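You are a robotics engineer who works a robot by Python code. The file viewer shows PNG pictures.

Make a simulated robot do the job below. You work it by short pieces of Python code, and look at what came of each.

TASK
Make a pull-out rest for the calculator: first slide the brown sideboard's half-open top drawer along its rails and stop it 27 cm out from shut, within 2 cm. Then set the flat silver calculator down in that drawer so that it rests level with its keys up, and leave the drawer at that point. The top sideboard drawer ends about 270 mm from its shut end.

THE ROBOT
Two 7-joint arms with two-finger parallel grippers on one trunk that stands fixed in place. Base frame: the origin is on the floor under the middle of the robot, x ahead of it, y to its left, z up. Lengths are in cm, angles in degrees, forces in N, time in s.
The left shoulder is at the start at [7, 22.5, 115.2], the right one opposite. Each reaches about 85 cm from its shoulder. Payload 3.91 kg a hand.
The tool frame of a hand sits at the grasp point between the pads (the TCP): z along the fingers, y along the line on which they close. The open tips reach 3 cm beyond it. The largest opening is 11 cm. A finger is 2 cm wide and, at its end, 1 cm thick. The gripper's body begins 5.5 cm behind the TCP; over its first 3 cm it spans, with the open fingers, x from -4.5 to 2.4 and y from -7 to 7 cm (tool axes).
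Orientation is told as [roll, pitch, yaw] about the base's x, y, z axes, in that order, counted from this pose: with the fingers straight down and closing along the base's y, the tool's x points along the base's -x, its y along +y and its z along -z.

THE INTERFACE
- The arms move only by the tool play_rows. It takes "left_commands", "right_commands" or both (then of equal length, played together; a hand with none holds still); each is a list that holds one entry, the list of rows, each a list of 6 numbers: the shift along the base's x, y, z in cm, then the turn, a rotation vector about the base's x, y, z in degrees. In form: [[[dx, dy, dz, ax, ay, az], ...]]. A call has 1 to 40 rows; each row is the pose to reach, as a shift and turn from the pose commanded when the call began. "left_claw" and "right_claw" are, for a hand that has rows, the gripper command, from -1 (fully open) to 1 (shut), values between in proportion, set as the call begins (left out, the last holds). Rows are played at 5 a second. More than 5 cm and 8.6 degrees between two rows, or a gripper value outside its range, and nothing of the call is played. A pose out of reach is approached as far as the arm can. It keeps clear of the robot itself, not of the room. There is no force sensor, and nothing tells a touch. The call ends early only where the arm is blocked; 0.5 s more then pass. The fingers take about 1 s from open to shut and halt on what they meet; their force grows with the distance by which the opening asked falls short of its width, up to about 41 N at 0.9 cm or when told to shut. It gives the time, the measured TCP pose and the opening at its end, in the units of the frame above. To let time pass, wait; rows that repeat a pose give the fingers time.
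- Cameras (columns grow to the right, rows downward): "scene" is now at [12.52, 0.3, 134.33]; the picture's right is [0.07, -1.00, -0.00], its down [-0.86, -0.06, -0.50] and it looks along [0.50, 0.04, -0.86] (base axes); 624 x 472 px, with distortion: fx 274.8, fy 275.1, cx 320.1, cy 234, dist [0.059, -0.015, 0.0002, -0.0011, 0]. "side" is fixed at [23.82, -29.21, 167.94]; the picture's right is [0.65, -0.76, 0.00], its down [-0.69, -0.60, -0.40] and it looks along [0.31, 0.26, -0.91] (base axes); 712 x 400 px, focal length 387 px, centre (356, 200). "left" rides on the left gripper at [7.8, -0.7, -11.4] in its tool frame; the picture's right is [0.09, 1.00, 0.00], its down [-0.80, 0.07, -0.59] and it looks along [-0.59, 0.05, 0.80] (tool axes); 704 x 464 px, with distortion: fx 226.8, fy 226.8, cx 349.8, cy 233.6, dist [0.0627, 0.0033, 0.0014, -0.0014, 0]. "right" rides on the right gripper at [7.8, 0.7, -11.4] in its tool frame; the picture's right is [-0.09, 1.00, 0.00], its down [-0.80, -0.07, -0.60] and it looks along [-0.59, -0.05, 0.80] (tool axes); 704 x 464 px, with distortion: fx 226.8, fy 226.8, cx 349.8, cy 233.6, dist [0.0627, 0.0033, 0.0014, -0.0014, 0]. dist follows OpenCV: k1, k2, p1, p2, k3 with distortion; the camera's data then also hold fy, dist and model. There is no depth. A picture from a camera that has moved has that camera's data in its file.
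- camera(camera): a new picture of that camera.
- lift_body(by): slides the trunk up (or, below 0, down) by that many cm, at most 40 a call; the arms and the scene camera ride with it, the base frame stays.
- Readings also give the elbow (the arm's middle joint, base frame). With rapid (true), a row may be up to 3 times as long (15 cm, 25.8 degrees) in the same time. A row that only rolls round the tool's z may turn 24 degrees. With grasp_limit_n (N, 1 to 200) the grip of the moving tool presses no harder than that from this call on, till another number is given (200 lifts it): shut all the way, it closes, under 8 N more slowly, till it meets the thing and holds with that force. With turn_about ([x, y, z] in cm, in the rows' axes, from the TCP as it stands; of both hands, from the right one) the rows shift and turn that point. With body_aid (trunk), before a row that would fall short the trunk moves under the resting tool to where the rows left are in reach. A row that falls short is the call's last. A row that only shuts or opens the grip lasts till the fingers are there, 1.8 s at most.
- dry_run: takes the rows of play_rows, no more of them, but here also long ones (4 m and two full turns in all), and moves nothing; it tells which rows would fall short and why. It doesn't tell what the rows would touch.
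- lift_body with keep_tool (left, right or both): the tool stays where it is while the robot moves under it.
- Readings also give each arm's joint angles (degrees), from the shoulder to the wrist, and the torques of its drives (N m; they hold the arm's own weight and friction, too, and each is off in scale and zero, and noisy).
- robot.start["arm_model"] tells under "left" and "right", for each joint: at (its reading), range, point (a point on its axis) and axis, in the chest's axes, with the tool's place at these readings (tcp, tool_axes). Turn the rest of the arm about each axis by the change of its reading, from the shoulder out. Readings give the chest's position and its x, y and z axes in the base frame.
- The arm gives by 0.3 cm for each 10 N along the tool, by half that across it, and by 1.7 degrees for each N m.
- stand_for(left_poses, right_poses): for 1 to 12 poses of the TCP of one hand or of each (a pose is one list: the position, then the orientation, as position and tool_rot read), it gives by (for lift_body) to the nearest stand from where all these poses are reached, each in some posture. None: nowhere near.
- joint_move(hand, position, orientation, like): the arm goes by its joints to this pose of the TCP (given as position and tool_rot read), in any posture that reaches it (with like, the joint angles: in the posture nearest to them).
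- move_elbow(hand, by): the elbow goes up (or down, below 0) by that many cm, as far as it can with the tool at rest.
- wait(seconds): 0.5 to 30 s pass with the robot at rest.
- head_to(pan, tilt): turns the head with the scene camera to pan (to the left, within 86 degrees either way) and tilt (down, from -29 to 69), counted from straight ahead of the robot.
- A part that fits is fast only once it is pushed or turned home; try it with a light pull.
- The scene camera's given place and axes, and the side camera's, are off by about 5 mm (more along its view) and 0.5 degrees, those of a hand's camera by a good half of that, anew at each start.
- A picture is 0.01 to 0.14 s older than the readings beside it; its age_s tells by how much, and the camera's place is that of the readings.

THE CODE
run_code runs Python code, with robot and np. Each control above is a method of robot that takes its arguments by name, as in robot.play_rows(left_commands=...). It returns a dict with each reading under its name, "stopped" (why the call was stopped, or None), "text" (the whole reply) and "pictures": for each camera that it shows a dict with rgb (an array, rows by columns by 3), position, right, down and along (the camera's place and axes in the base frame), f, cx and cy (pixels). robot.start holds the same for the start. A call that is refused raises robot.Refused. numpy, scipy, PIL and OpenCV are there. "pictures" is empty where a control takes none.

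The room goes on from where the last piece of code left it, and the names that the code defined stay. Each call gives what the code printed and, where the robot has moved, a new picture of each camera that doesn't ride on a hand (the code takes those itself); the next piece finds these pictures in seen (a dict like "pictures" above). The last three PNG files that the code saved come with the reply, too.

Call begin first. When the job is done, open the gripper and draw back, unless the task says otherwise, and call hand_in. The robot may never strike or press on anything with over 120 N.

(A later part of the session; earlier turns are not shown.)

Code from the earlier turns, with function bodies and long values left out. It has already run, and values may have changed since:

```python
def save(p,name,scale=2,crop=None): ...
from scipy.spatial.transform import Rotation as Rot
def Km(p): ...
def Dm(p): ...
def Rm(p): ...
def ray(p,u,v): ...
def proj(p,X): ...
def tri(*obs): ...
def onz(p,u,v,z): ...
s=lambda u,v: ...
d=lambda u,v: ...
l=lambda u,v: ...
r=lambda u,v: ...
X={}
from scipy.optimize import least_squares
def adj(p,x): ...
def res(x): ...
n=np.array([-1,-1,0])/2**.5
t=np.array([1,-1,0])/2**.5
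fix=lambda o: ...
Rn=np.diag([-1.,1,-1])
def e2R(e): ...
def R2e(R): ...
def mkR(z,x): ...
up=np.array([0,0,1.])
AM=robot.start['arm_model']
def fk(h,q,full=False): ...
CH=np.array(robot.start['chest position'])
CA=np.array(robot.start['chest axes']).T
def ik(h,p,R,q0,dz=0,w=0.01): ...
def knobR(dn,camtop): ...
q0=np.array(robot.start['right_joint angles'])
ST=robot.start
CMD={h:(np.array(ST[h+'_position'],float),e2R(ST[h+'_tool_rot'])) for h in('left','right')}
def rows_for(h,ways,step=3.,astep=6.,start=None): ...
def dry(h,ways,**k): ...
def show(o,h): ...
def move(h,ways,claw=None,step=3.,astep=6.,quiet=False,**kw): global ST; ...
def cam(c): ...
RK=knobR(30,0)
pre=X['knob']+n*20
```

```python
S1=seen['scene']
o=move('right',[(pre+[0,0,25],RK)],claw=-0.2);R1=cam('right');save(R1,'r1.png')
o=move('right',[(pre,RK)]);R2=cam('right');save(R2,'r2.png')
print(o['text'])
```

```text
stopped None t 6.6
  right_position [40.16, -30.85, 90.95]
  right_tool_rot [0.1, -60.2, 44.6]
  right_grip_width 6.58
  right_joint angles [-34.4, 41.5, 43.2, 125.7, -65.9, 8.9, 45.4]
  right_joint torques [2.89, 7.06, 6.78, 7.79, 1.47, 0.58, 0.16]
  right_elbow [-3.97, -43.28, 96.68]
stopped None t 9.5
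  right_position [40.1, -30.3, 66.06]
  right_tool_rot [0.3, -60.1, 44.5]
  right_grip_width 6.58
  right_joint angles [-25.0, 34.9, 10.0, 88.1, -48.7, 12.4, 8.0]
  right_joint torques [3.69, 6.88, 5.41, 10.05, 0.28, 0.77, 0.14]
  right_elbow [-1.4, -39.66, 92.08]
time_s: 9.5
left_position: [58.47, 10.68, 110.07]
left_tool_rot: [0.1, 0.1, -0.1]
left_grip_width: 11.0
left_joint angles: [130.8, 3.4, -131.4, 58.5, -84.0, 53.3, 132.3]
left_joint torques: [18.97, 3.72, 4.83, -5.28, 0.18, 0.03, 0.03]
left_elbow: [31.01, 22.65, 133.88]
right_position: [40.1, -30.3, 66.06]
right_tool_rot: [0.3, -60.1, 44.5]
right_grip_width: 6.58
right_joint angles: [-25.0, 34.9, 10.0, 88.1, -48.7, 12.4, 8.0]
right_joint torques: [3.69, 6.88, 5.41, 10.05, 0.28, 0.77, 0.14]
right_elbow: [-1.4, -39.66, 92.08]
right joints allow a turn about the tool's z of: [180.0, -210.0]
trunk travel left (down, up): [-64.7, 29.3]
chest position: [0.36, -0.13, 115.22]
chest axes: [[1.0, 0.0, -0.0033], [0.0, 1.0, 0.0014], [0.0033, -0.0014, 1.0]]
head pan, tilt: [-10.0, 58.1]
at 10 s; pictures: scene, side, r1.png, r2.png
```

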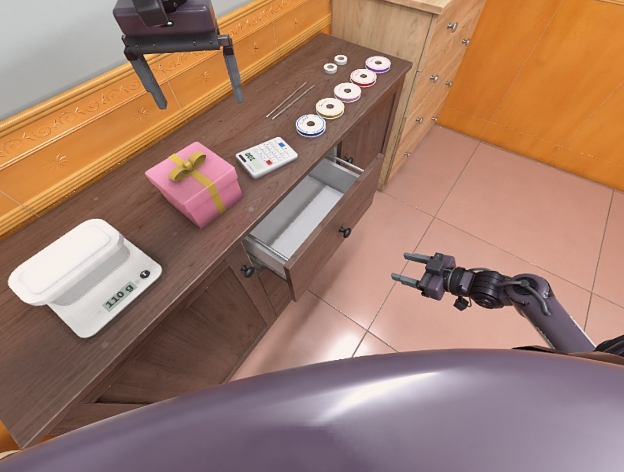

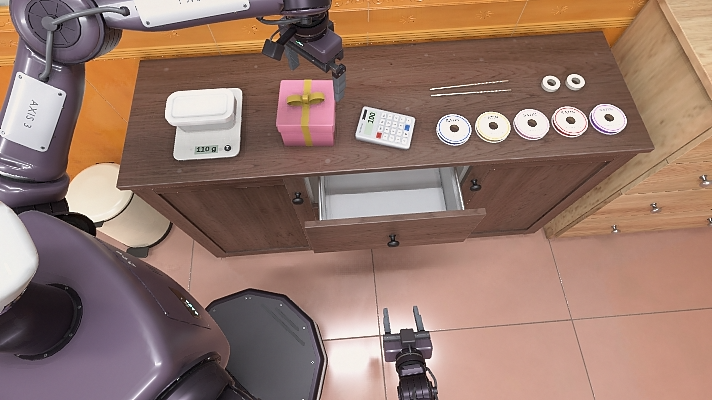

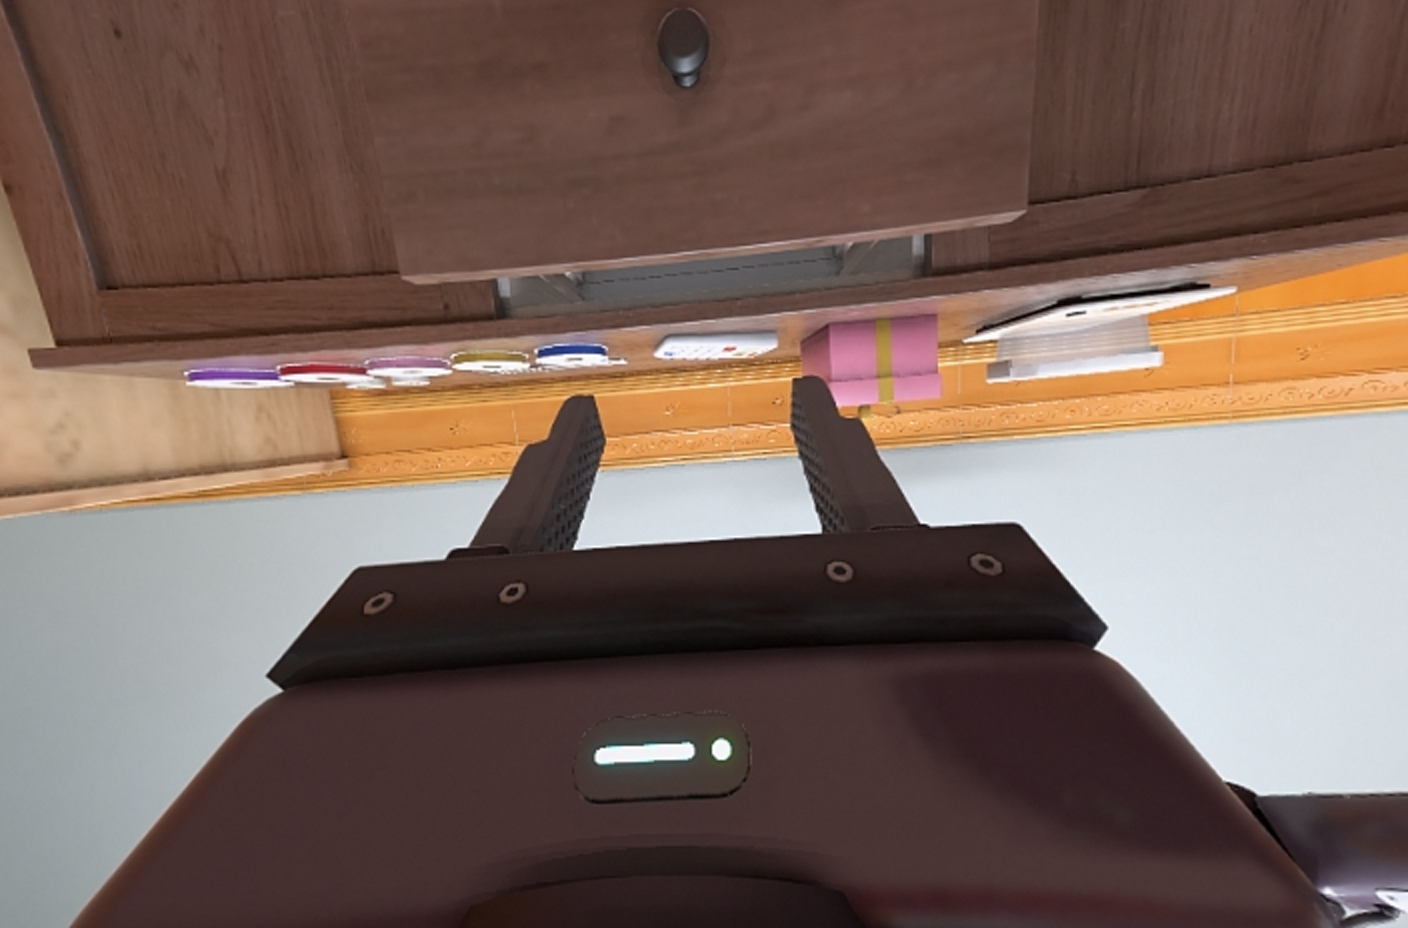

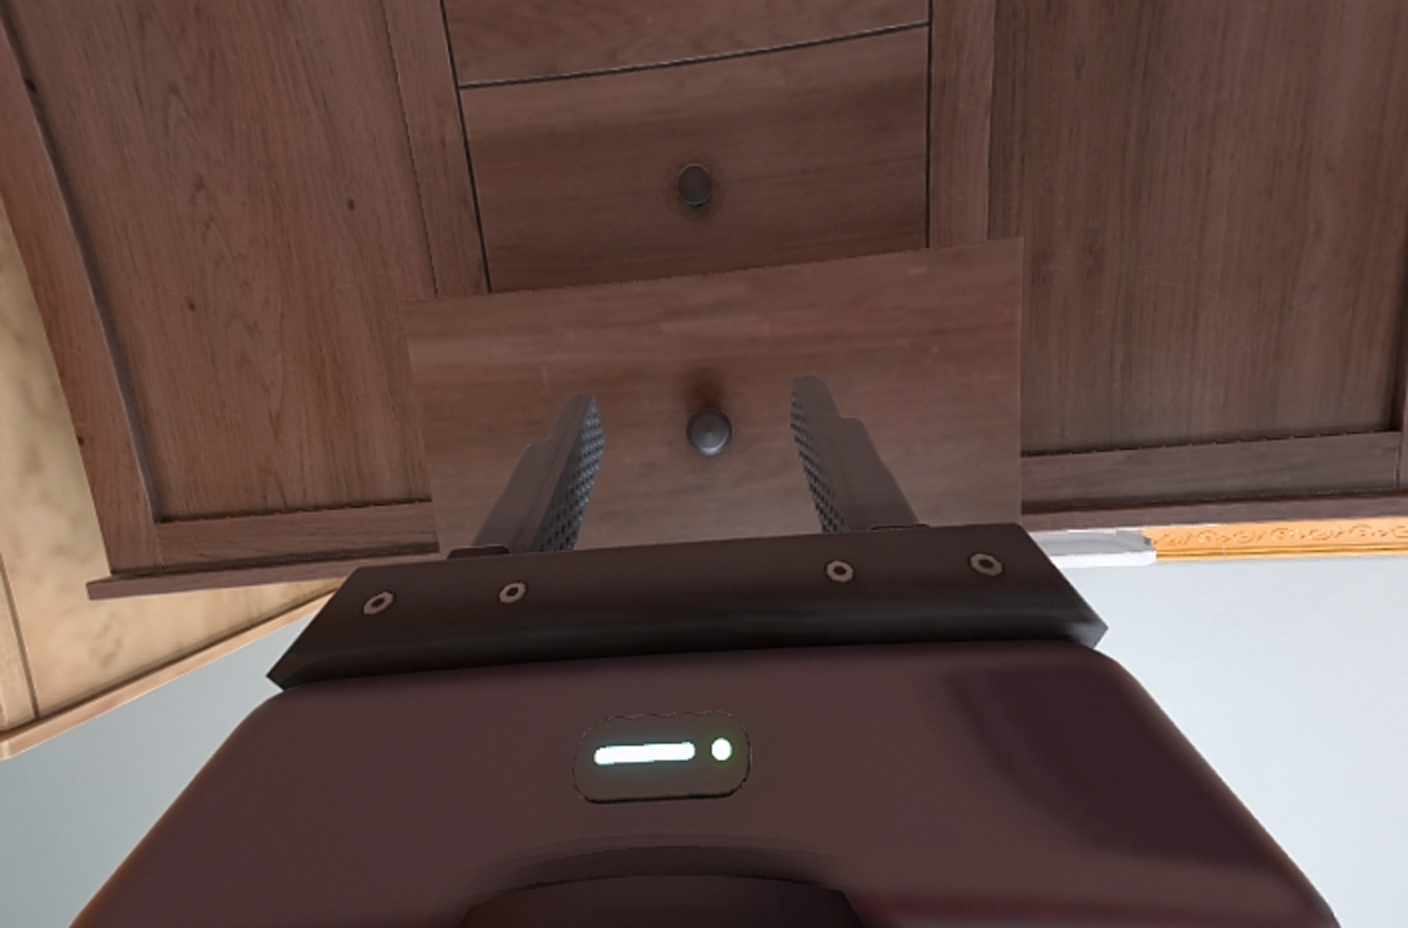

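```python
o=move('right',[(pre+t*20-up*3,RK)]);R3=cam('right');save(R3,'r3.png')
save(R2,'r2.png',4,(190,0,530,250))
```

```text
stopped None t 11.8
  right_position [54.27, -44.82, 63.09]
  right_tool_rot [0.3, -60.1, 44.5]
  right_grip_width 6.58
  right_joint angles [40.4, 39.3, -63.2, 12.5, -36.2, 59.4, 18.9]
  right_joint torques [15.67, 8.02, 2.27, 1.44, 0.38, 0.73, 0.06]
  right_elbow [23.37, -40.42, 96.98]
at 12 s; pictures: scene, side, r3.png, r2.png
```

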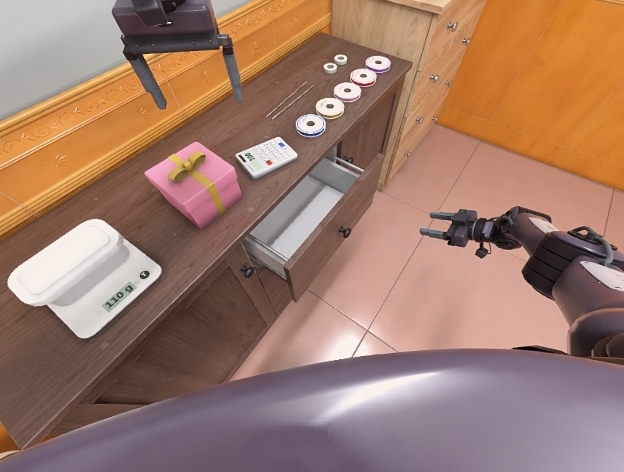

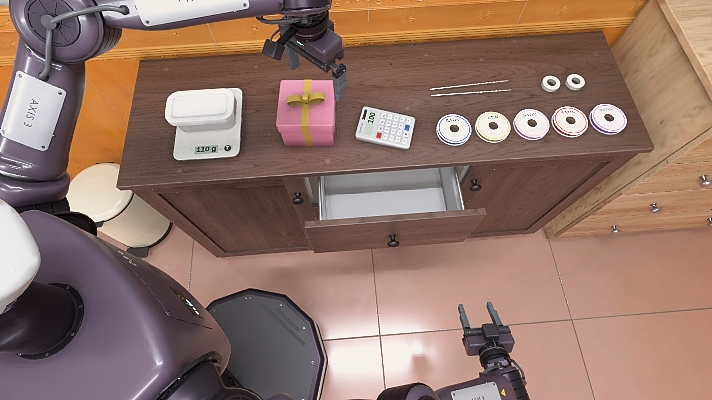

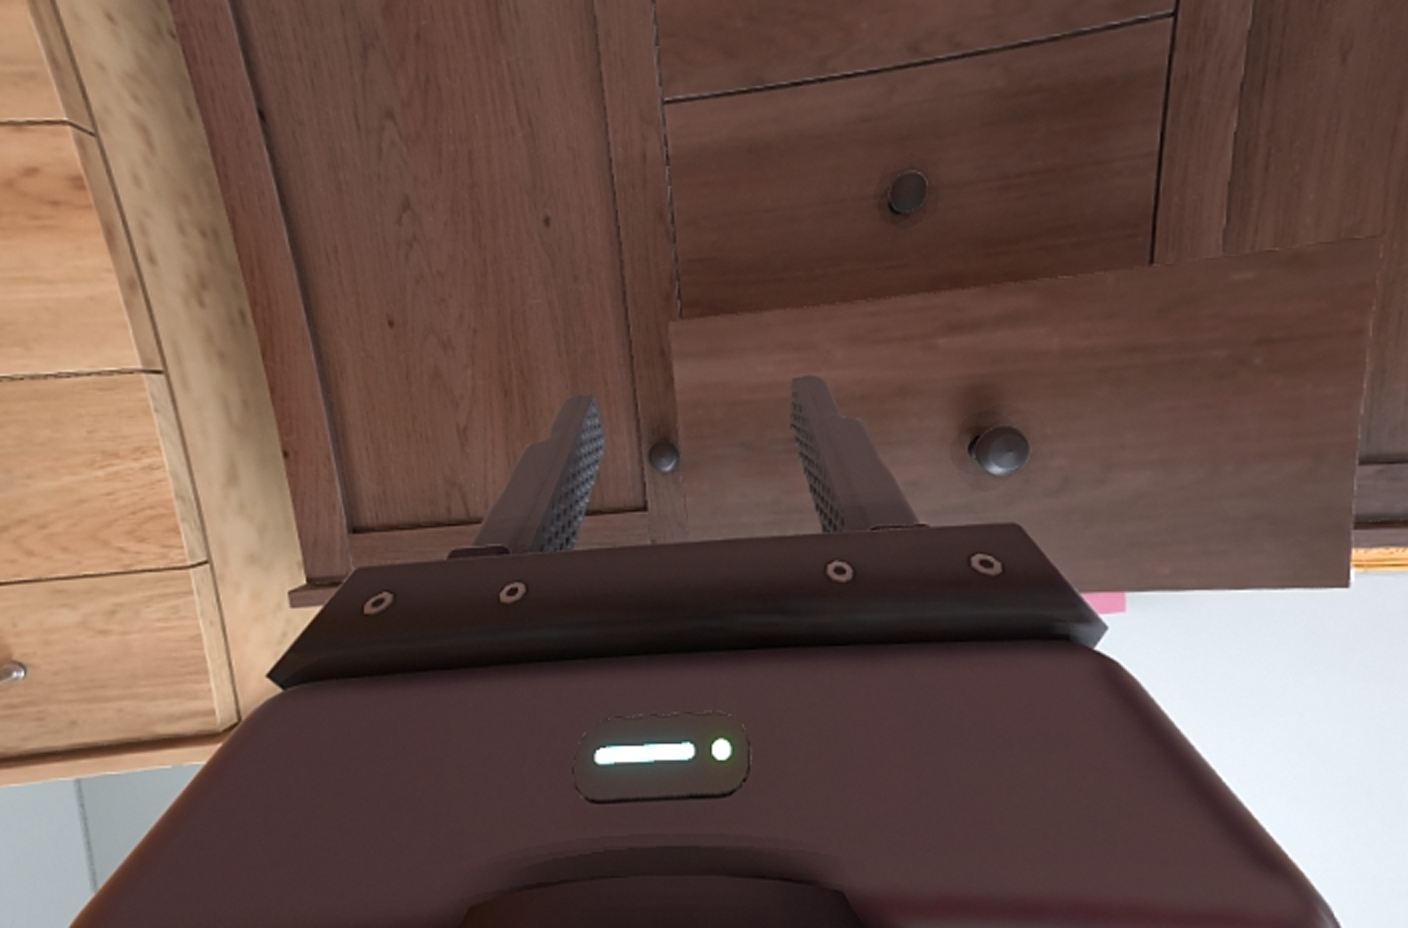

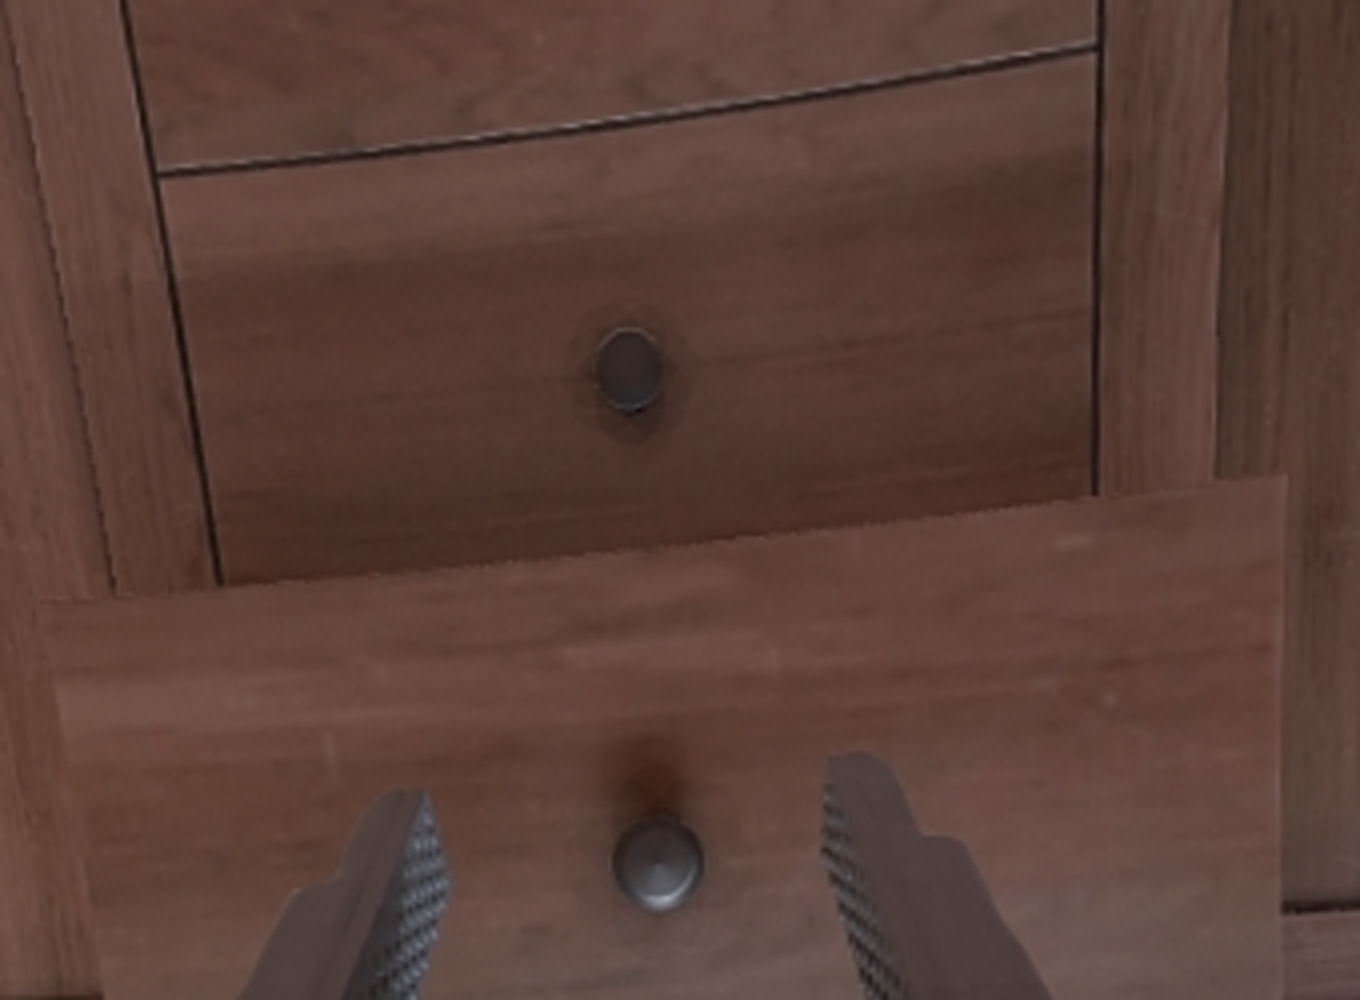

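```python
h2=lambda p,u,v:(p,u/2-.25,v/2-.25)
r2=lambda u,v:(R2,190+u/4-.37,v/4-.37)
G={'knob':[r2(658,863),h2(R3,1002,450),h2(R1,684,41)],
'knob_23':[r2(658,863),h2(R3,1002,450)],
'knob2':[r2(629,368),h2(R3,908,191)],
'lowR':[r2(158,175),h2(R3,664,101)],
'lowL':[r2(1099,47),h2(R3,1174,13)],
'fBL':[r2(1287,475),h2(R3,1384,234)],
'fBR':[r2(38,602),h2(R3,668,322)],
'fTL':[h2(R1,1027,208),h2(R3,1350,587)],
'knotdoor':[h2(R2,351,205),h2(R3,546,221)],
'topcornerR':[h2(R2,86,583),h2(R3,288,591),h2(R1,28,349)],
}
Y={}
for k,o in G.items():
    Y[k],e=tri(*o);print(k,Y[k],round(Y[k]@n,2),round(Y[k]@t,2),e)
```

```text
knob [ 54.14 -16.75  66.  ] -26.43 50.13 [[-1.0, -0.3], [-0.1, 0.4], [1.2, -0.1]]
knob_23 [ 54.21 -16.48  66.02] -26.68 49.98 [[0.0, -0.3], [-0.0, 0.3]]
knob2 [64.99 -5.8  42.13] -41.85 50.06 [[-0.0, 0.0], [0.0, 0.0]]
lowR [ 82.73 -20.48  30.53] -44.02 72.98 [[-0.1, -0.2], [-0.0, 0.2]]
lowL [50.38 12.45 30.01] -44.42 26.82 [[-0.0, 0.2], [0.1, -0.1]]
fBL [39.64  1.82 54.19] -29.32 26.74 [[0.1, -0.2], [-0.2, 0.4]]
fBR [ 72.22 -31.07  54.49] -29.1 73.04 [[0.0, 0.3], [0.0, -0.2]]
fTL [39.68  0.98 77.41] -28.76 27.36 [[0.6, -0.5], [-0.9, 0.2]]
knotdoor [ 93.28 -29.51  39.93] -45.09 86.83 [[-0.1, -0.2], [0.0, 0.2]]
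topcornerR [115.27 -54.51  78.28] -42.97 120.05 [[-0.7, -0.1], [-0.7, 0.7], [2.0, -0.1]]
at 12 s; pictures: none, as the robot has not moved
```

```python
K=np.array([54.25,-16.48,66.0])
gp=K-RK[:,2]*1.4
dry('right',[(gp+n*16,RK),(gp,None),(gp+n*20,None)])
o=move('right',[(gp+n*16,RK),(gp+n*5,RK)],step=2.5);R4=cam('right');save(R4,'r4.png')
print(proj(R4,K)*2, proj(R4,CMD['right'][0]+RK[:,2]*1.4)*2)
```

```text
20 every row is in reach
stopped None t 15.8
  right_position [49.97, -20.75, 66.86]
  right_tool_rot [-0.1, -60.1, 45.0]
  right_grip_width 6.58
  right_joint angles [-4.2, 8.4, 18.6, 80.2, -61.5, -16.3, -6.2]
  right_joint torques [8.88, 2.78, 1.23, 12.29, -0.27, 0.78, 0.13]
  right_elbow [6.76, -27.64, 85.56]
[[700.95 425.07]] [[694.58 428.78]]
at 16 s; pictures: scene, side, r4.png
```

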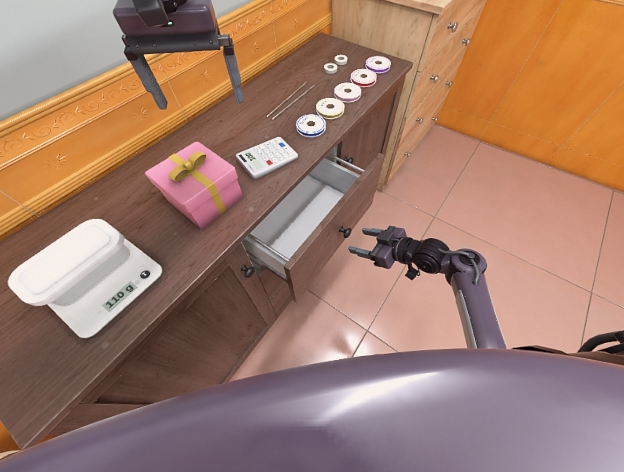

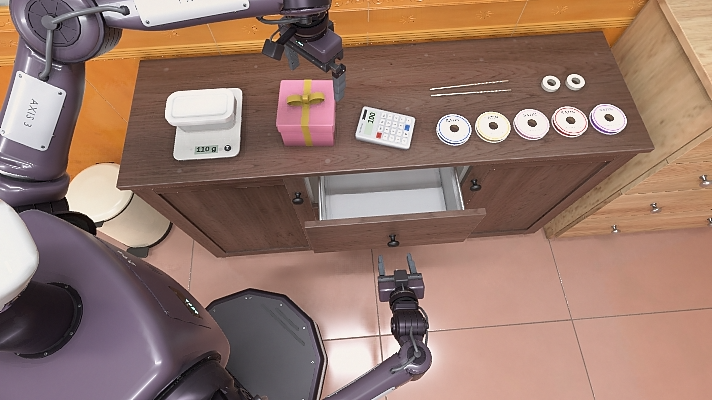

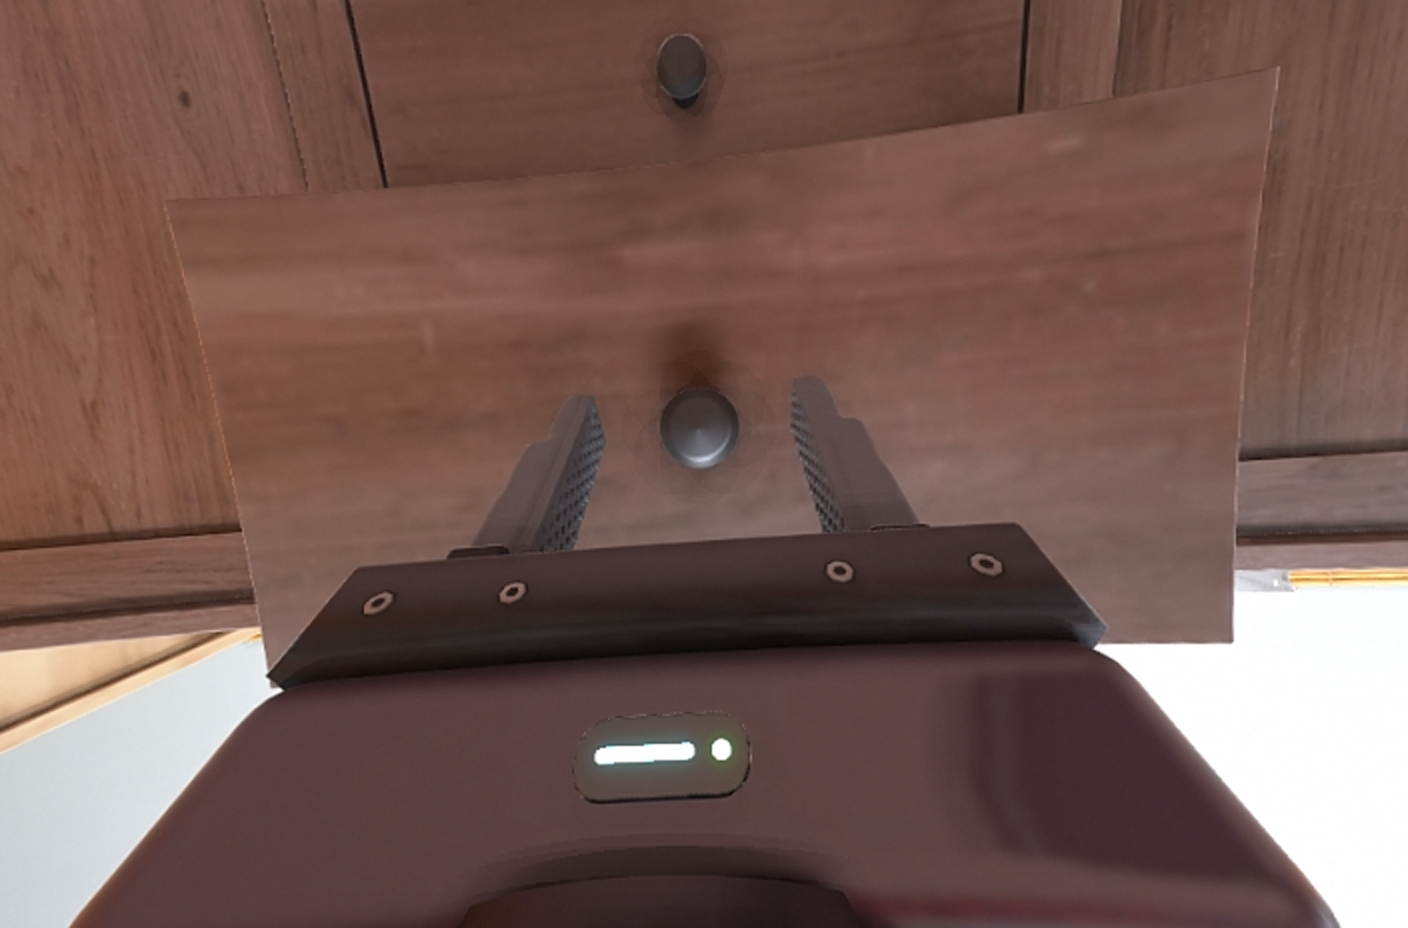

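```python
o=move('right',[(gp,RK)],step=1.)
R5=cam('right');save(R5,'r5.png',3,(200,120,500,320))
o=move('right',[(gp,RK)],claw=1,grasp_limit_n=30)
o=robot.wait(seconds=0.7);show(o,'right')
R6=cam('right');save(R6,'r6.png')
```

```text
stopped None t 17.2
  right_position [53.38, -17.28, 66.87]
  right_tool_rot [-0.1, -60.2, 44.9]
  right_grip_width 6.58
  right_joint angles [0.9, 6.2, 14.2, 76.1, -56.7, -18.7, -7.6]
  right_joint torques [10.7, 1.91, 0.31, 12.73, -0.29, 0.79, 0.1]
  right_elbow [9.13, -26.12, 85.35]
stopped None t 19.5
  right_position [53.26, -17.3, 66.55]
  right_tool_rot [0.4, -60.1, 44.3]
  right_grip_width 3.43
  right_joint angles [0.9, 6.2, 14.3, 76.2, -56.7, -18.8, -7.2]
  right_joint torques [9.84, 1.36, -0.92, 11.89, -1.4, 0.78, 0.14]
  right_elbow [9.13, -26.12, 85.35]
stopped None t 20.2
  right_position [53.26, -17.3, 66.55]
  right_tool_rot [0.4, -60.1, 44.3]
  right_grip_width 3.43
  right_joint angles [0.9, 6.2, 14.3, 76.2, -56.7, -18.8, -7.2]
  right_joint torques [9.87, 1.33, -1.02, 11.74, -1.4, 0.79, 0.13]
  right_elbow [9.13, -26.12, 85.35]
at 20 s; pictures: scene, side, r5.png, r6.png
```

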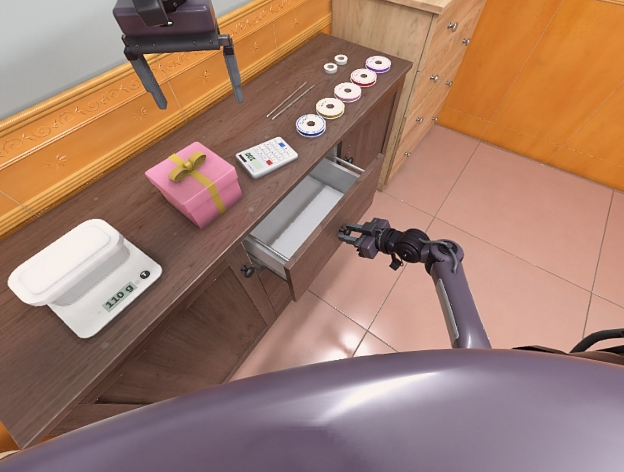

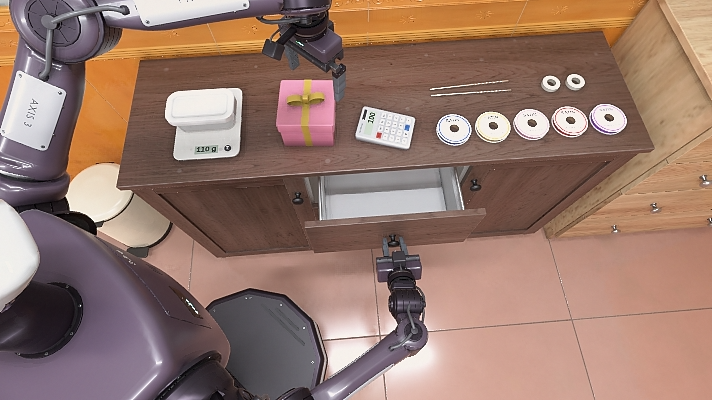

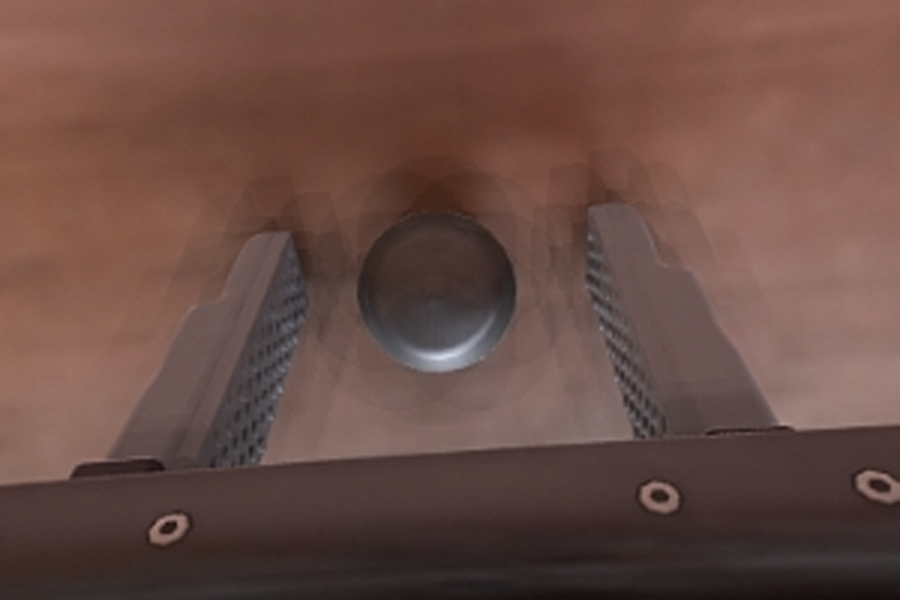

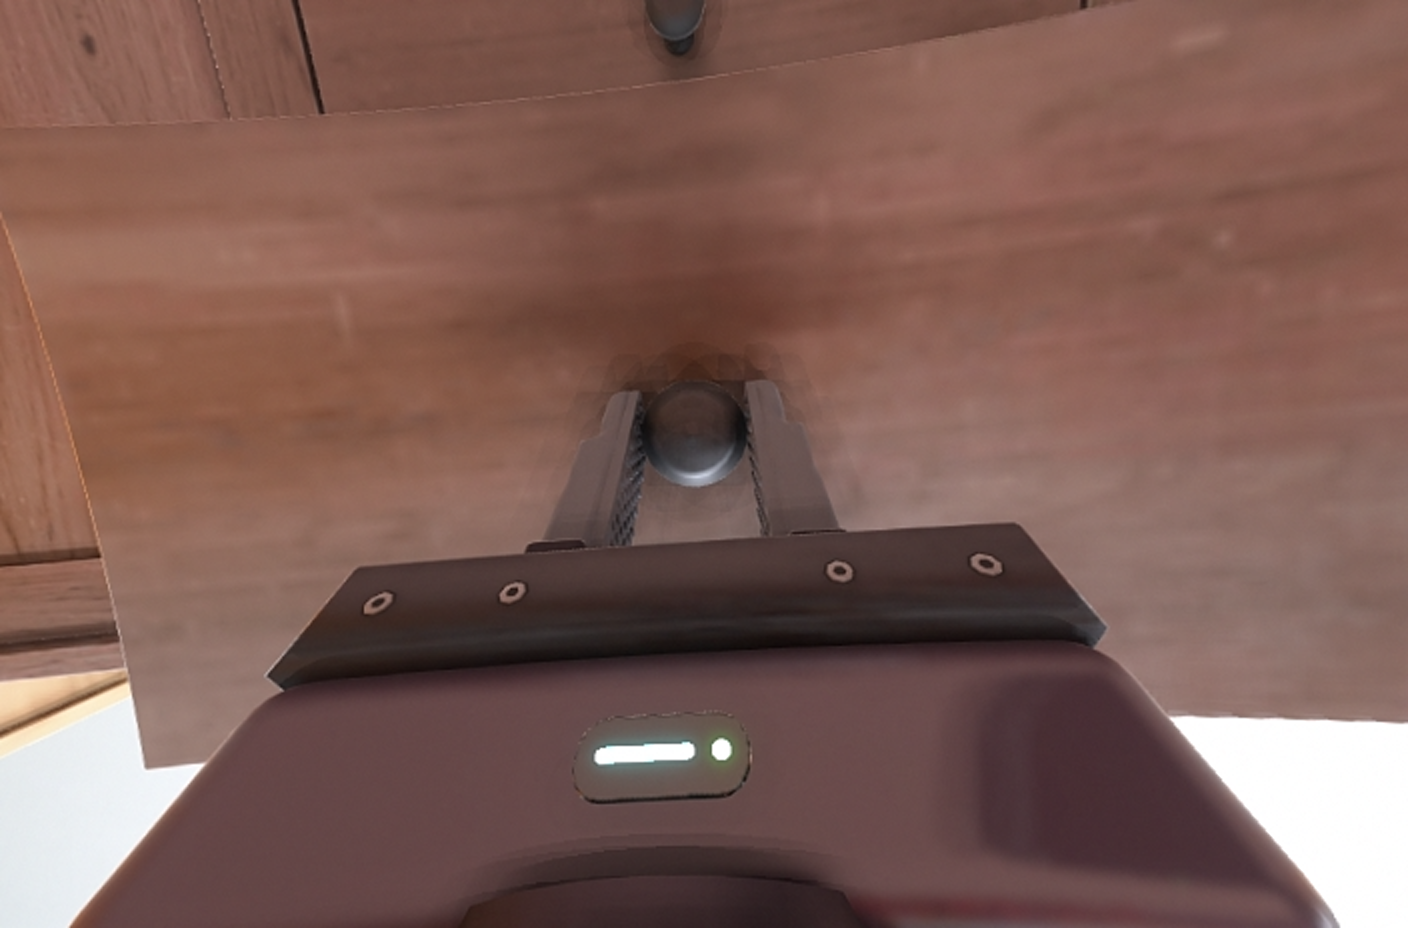

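```python
D1=seen['side'];S2=seen['scene']
pg=np.array(o['right_position'])
o=move('right',[(gp+n*4,RK)],step=.5)
print((np.array(o['right_position'])-pg)@n)
R7=cam('right');save(R7,'r7.png')
```

```text
stopped None t 22.2
  right_position [50.8, -19.83, 66.81]
  right_tool_rot [0.3, -60.4, 44.6]
  right_grip_width 3.43
  right_joint angles [-3.1, 8.3, 17.0, 79.4, -60.0, -16.3, -6.0]
  right_joint torques [5.34, 5.03, 2.02, 10.7, -1.69, 0.2, 0.11]
  right_elbow [7.4, -27.39, 85.64]
3.5284628381208707
at 22 s; pictures: scene, side, r7.png
```

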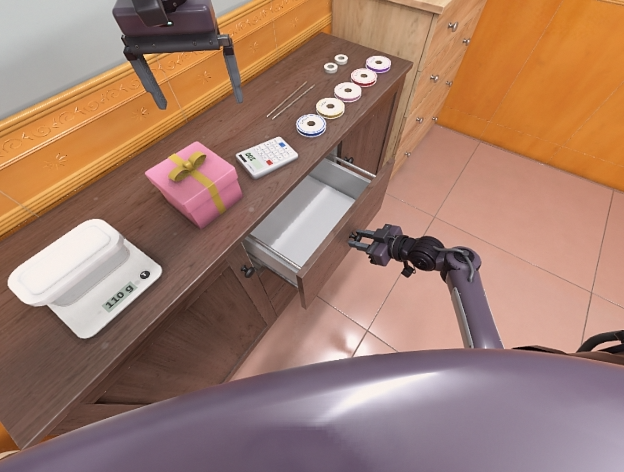

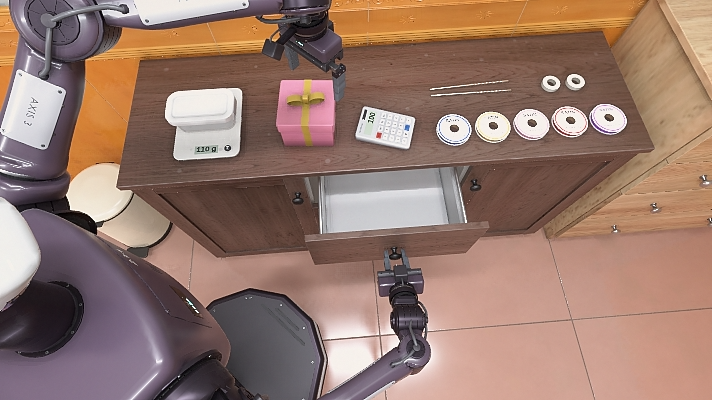

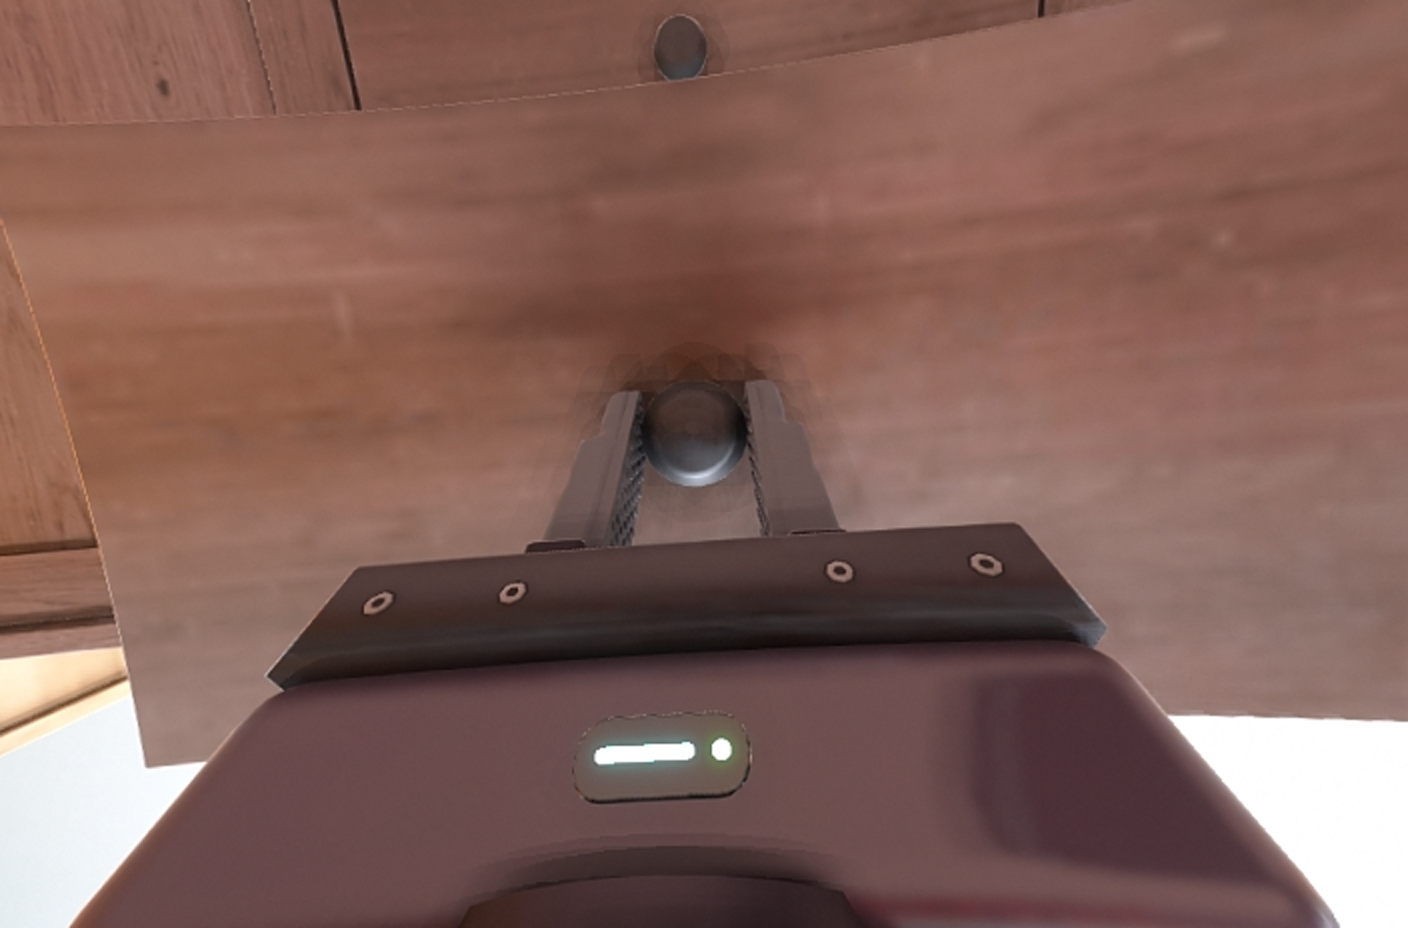

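```python
for k in (8,10.5,12.3):
    o=move('right',[(gp+n*k,RK)],step=.5)
    got=(np.array(o['right_position'])-pg)@n;print(k,got)
    if k-got>1: break
R8=cam('right');save(R8,'r8.png')
```

```text
stopped None t 24.2
  right_position [47.98, -22.75, 66.77]
  right_tool_rot [0.3, -60.4, 44.4]
  right_grip_width 3.43
  right_joint angles [-7.2, 10.6, 20.2, 81.9, -63.3, -13.4, -5.0]
  right_joint torques [4.08, 5.64, 2.53, 10.38, -1.71, 0.27, 0.14]
  right_elbow [5.31, -28.68, 85.85]
8 7.5872557621316545
stopped None t 25.5
  right_position [46.32, -24.39, 66.76]
  right_tool_rot [0.3, -60.4, 44.4]
  right_grip_width 3.43
  right_joint angles [-9.4, 11.2, 23.1, 83.0, -65.9, -12.1, -5.2]
  right_joint torques [1.39, 5.62, 2.86, 10.3, -2.14, 0.25, 0.16]
  right_elbow [4.14, -28.99, 86.0]
10.5 9.920708140047259
stopped None t 26.7
  right_position [44.93, -25.71, 66.7]
  right_tool_rot [0.3, -60.2, 44.6]
  right_grip_width 3.43
  right_joint angles [-11.1, 12.3, 24.6, 83.6, -67.3, -10.5, -5.0]
  right_joint torques [2.85, 6.84, 4.26, 11.28, -1.47, 0.51, 0.16]
  right_elbow [3.01, -29.82, 86.38]
12.3 11.836967517062803
at 27 s; pictures: scene, side, r8.png
```

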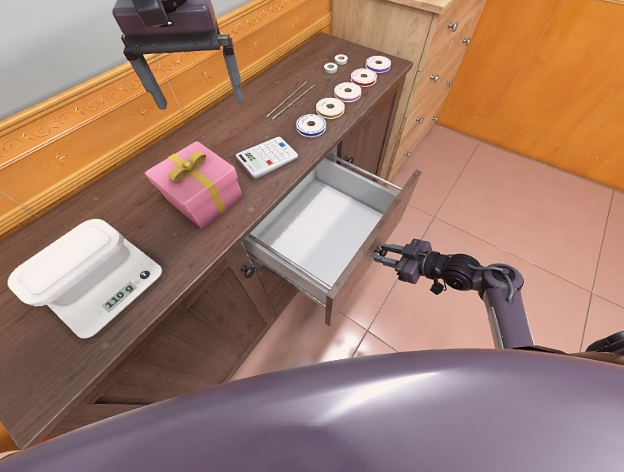

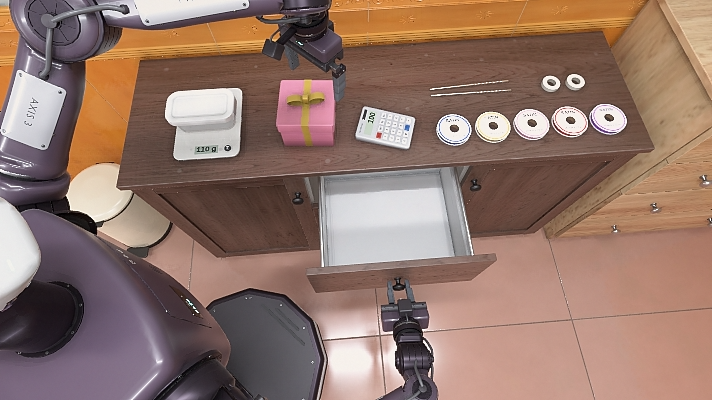

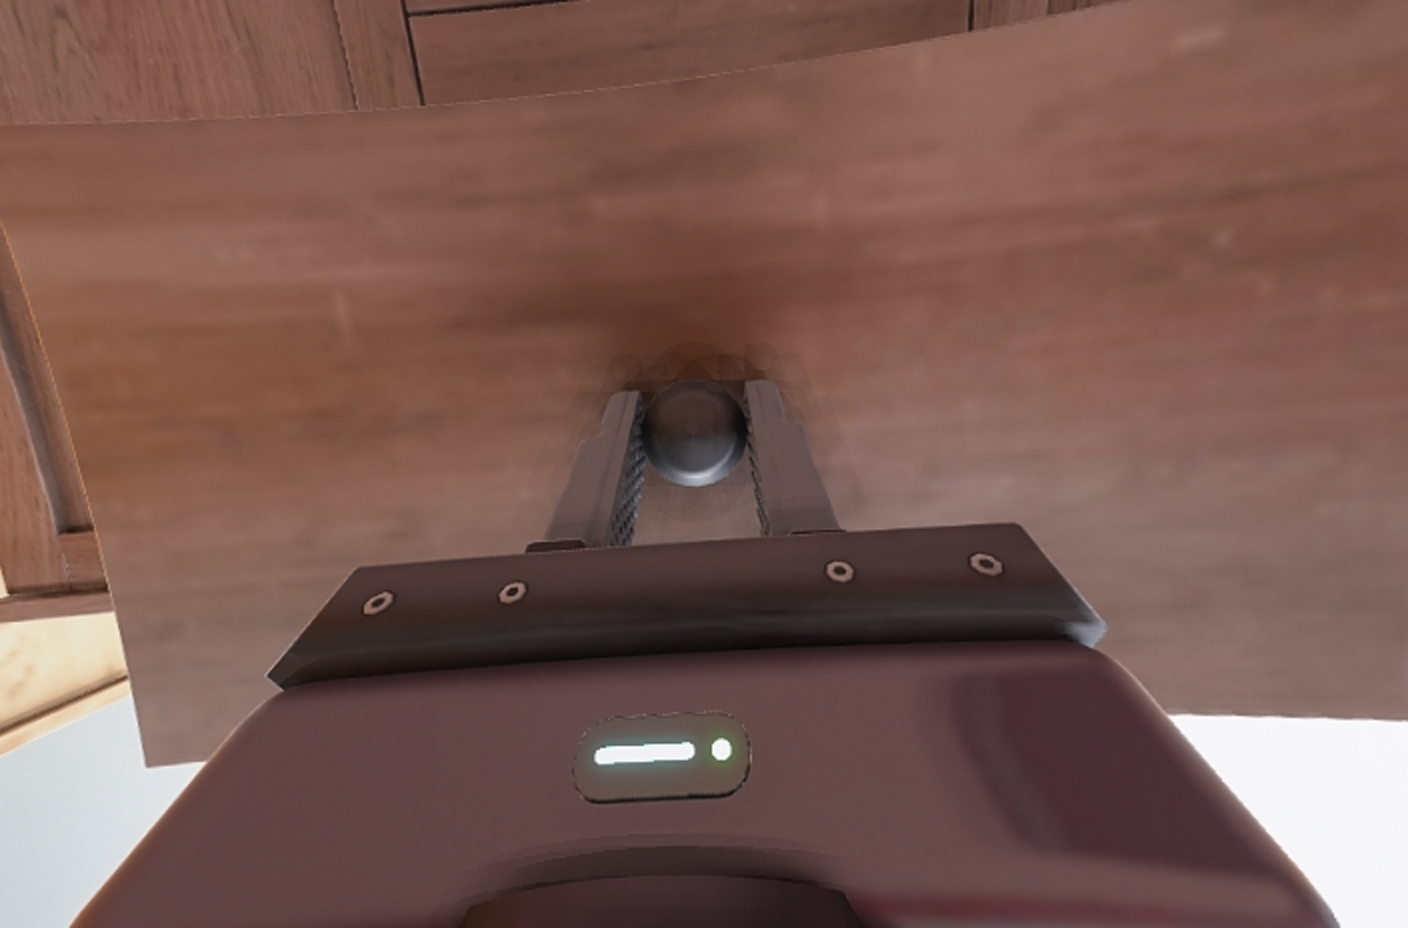

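```python
o=move('right',[(gp+n*12.1,RK)],claw=-0.2,quiet=True)
o=robot.wait(seconds=0.7);print(o['right_grip_width'])
o=move('right',[(gp+n*19,RK)],step=1.5)
R9=cam('right');save(R9,'r9.png')
o=move('right',[(gp+n*19+t*12+up*6,RK)],step=2.5)
R10=cam('right');save(R10,'r10.png')
```

```text
6.62
stopped None t 29.9
  right_position [39.85, -30.83, 66.75]
  right_tool_rot [0.3, -60.0, 44.6]
  right_grip_width 6.62
  right_joint angles [-18.5, 18.0, 28.8, 84.9, -70.4, -2.5, -4.5]
  right_joint torques [4.94, 5.8, 3.01, 11.01, -0.18, 0.75, 0.12]
  right_elbow [-0.25, -32.63, 87.92]
stopped None t 31.6
  right_position [48.42, -39.24, 72.81]
  right_tool_rot [0.4, -60.1, 44.5]
  right_grip_width 6.62
  right_joint angles [-4.1, 38.6, 18.5, 72.2, -69.4, 8.2, 7.1]
  right_joint torques [8.73, 10.14, 6.0, 10.05, 0.31, 0.73, 0.12]
  right_elbow [7.21, -41.51, 92.1]
at 32 s; pictures: scene, side, r9.png, r10.png
```

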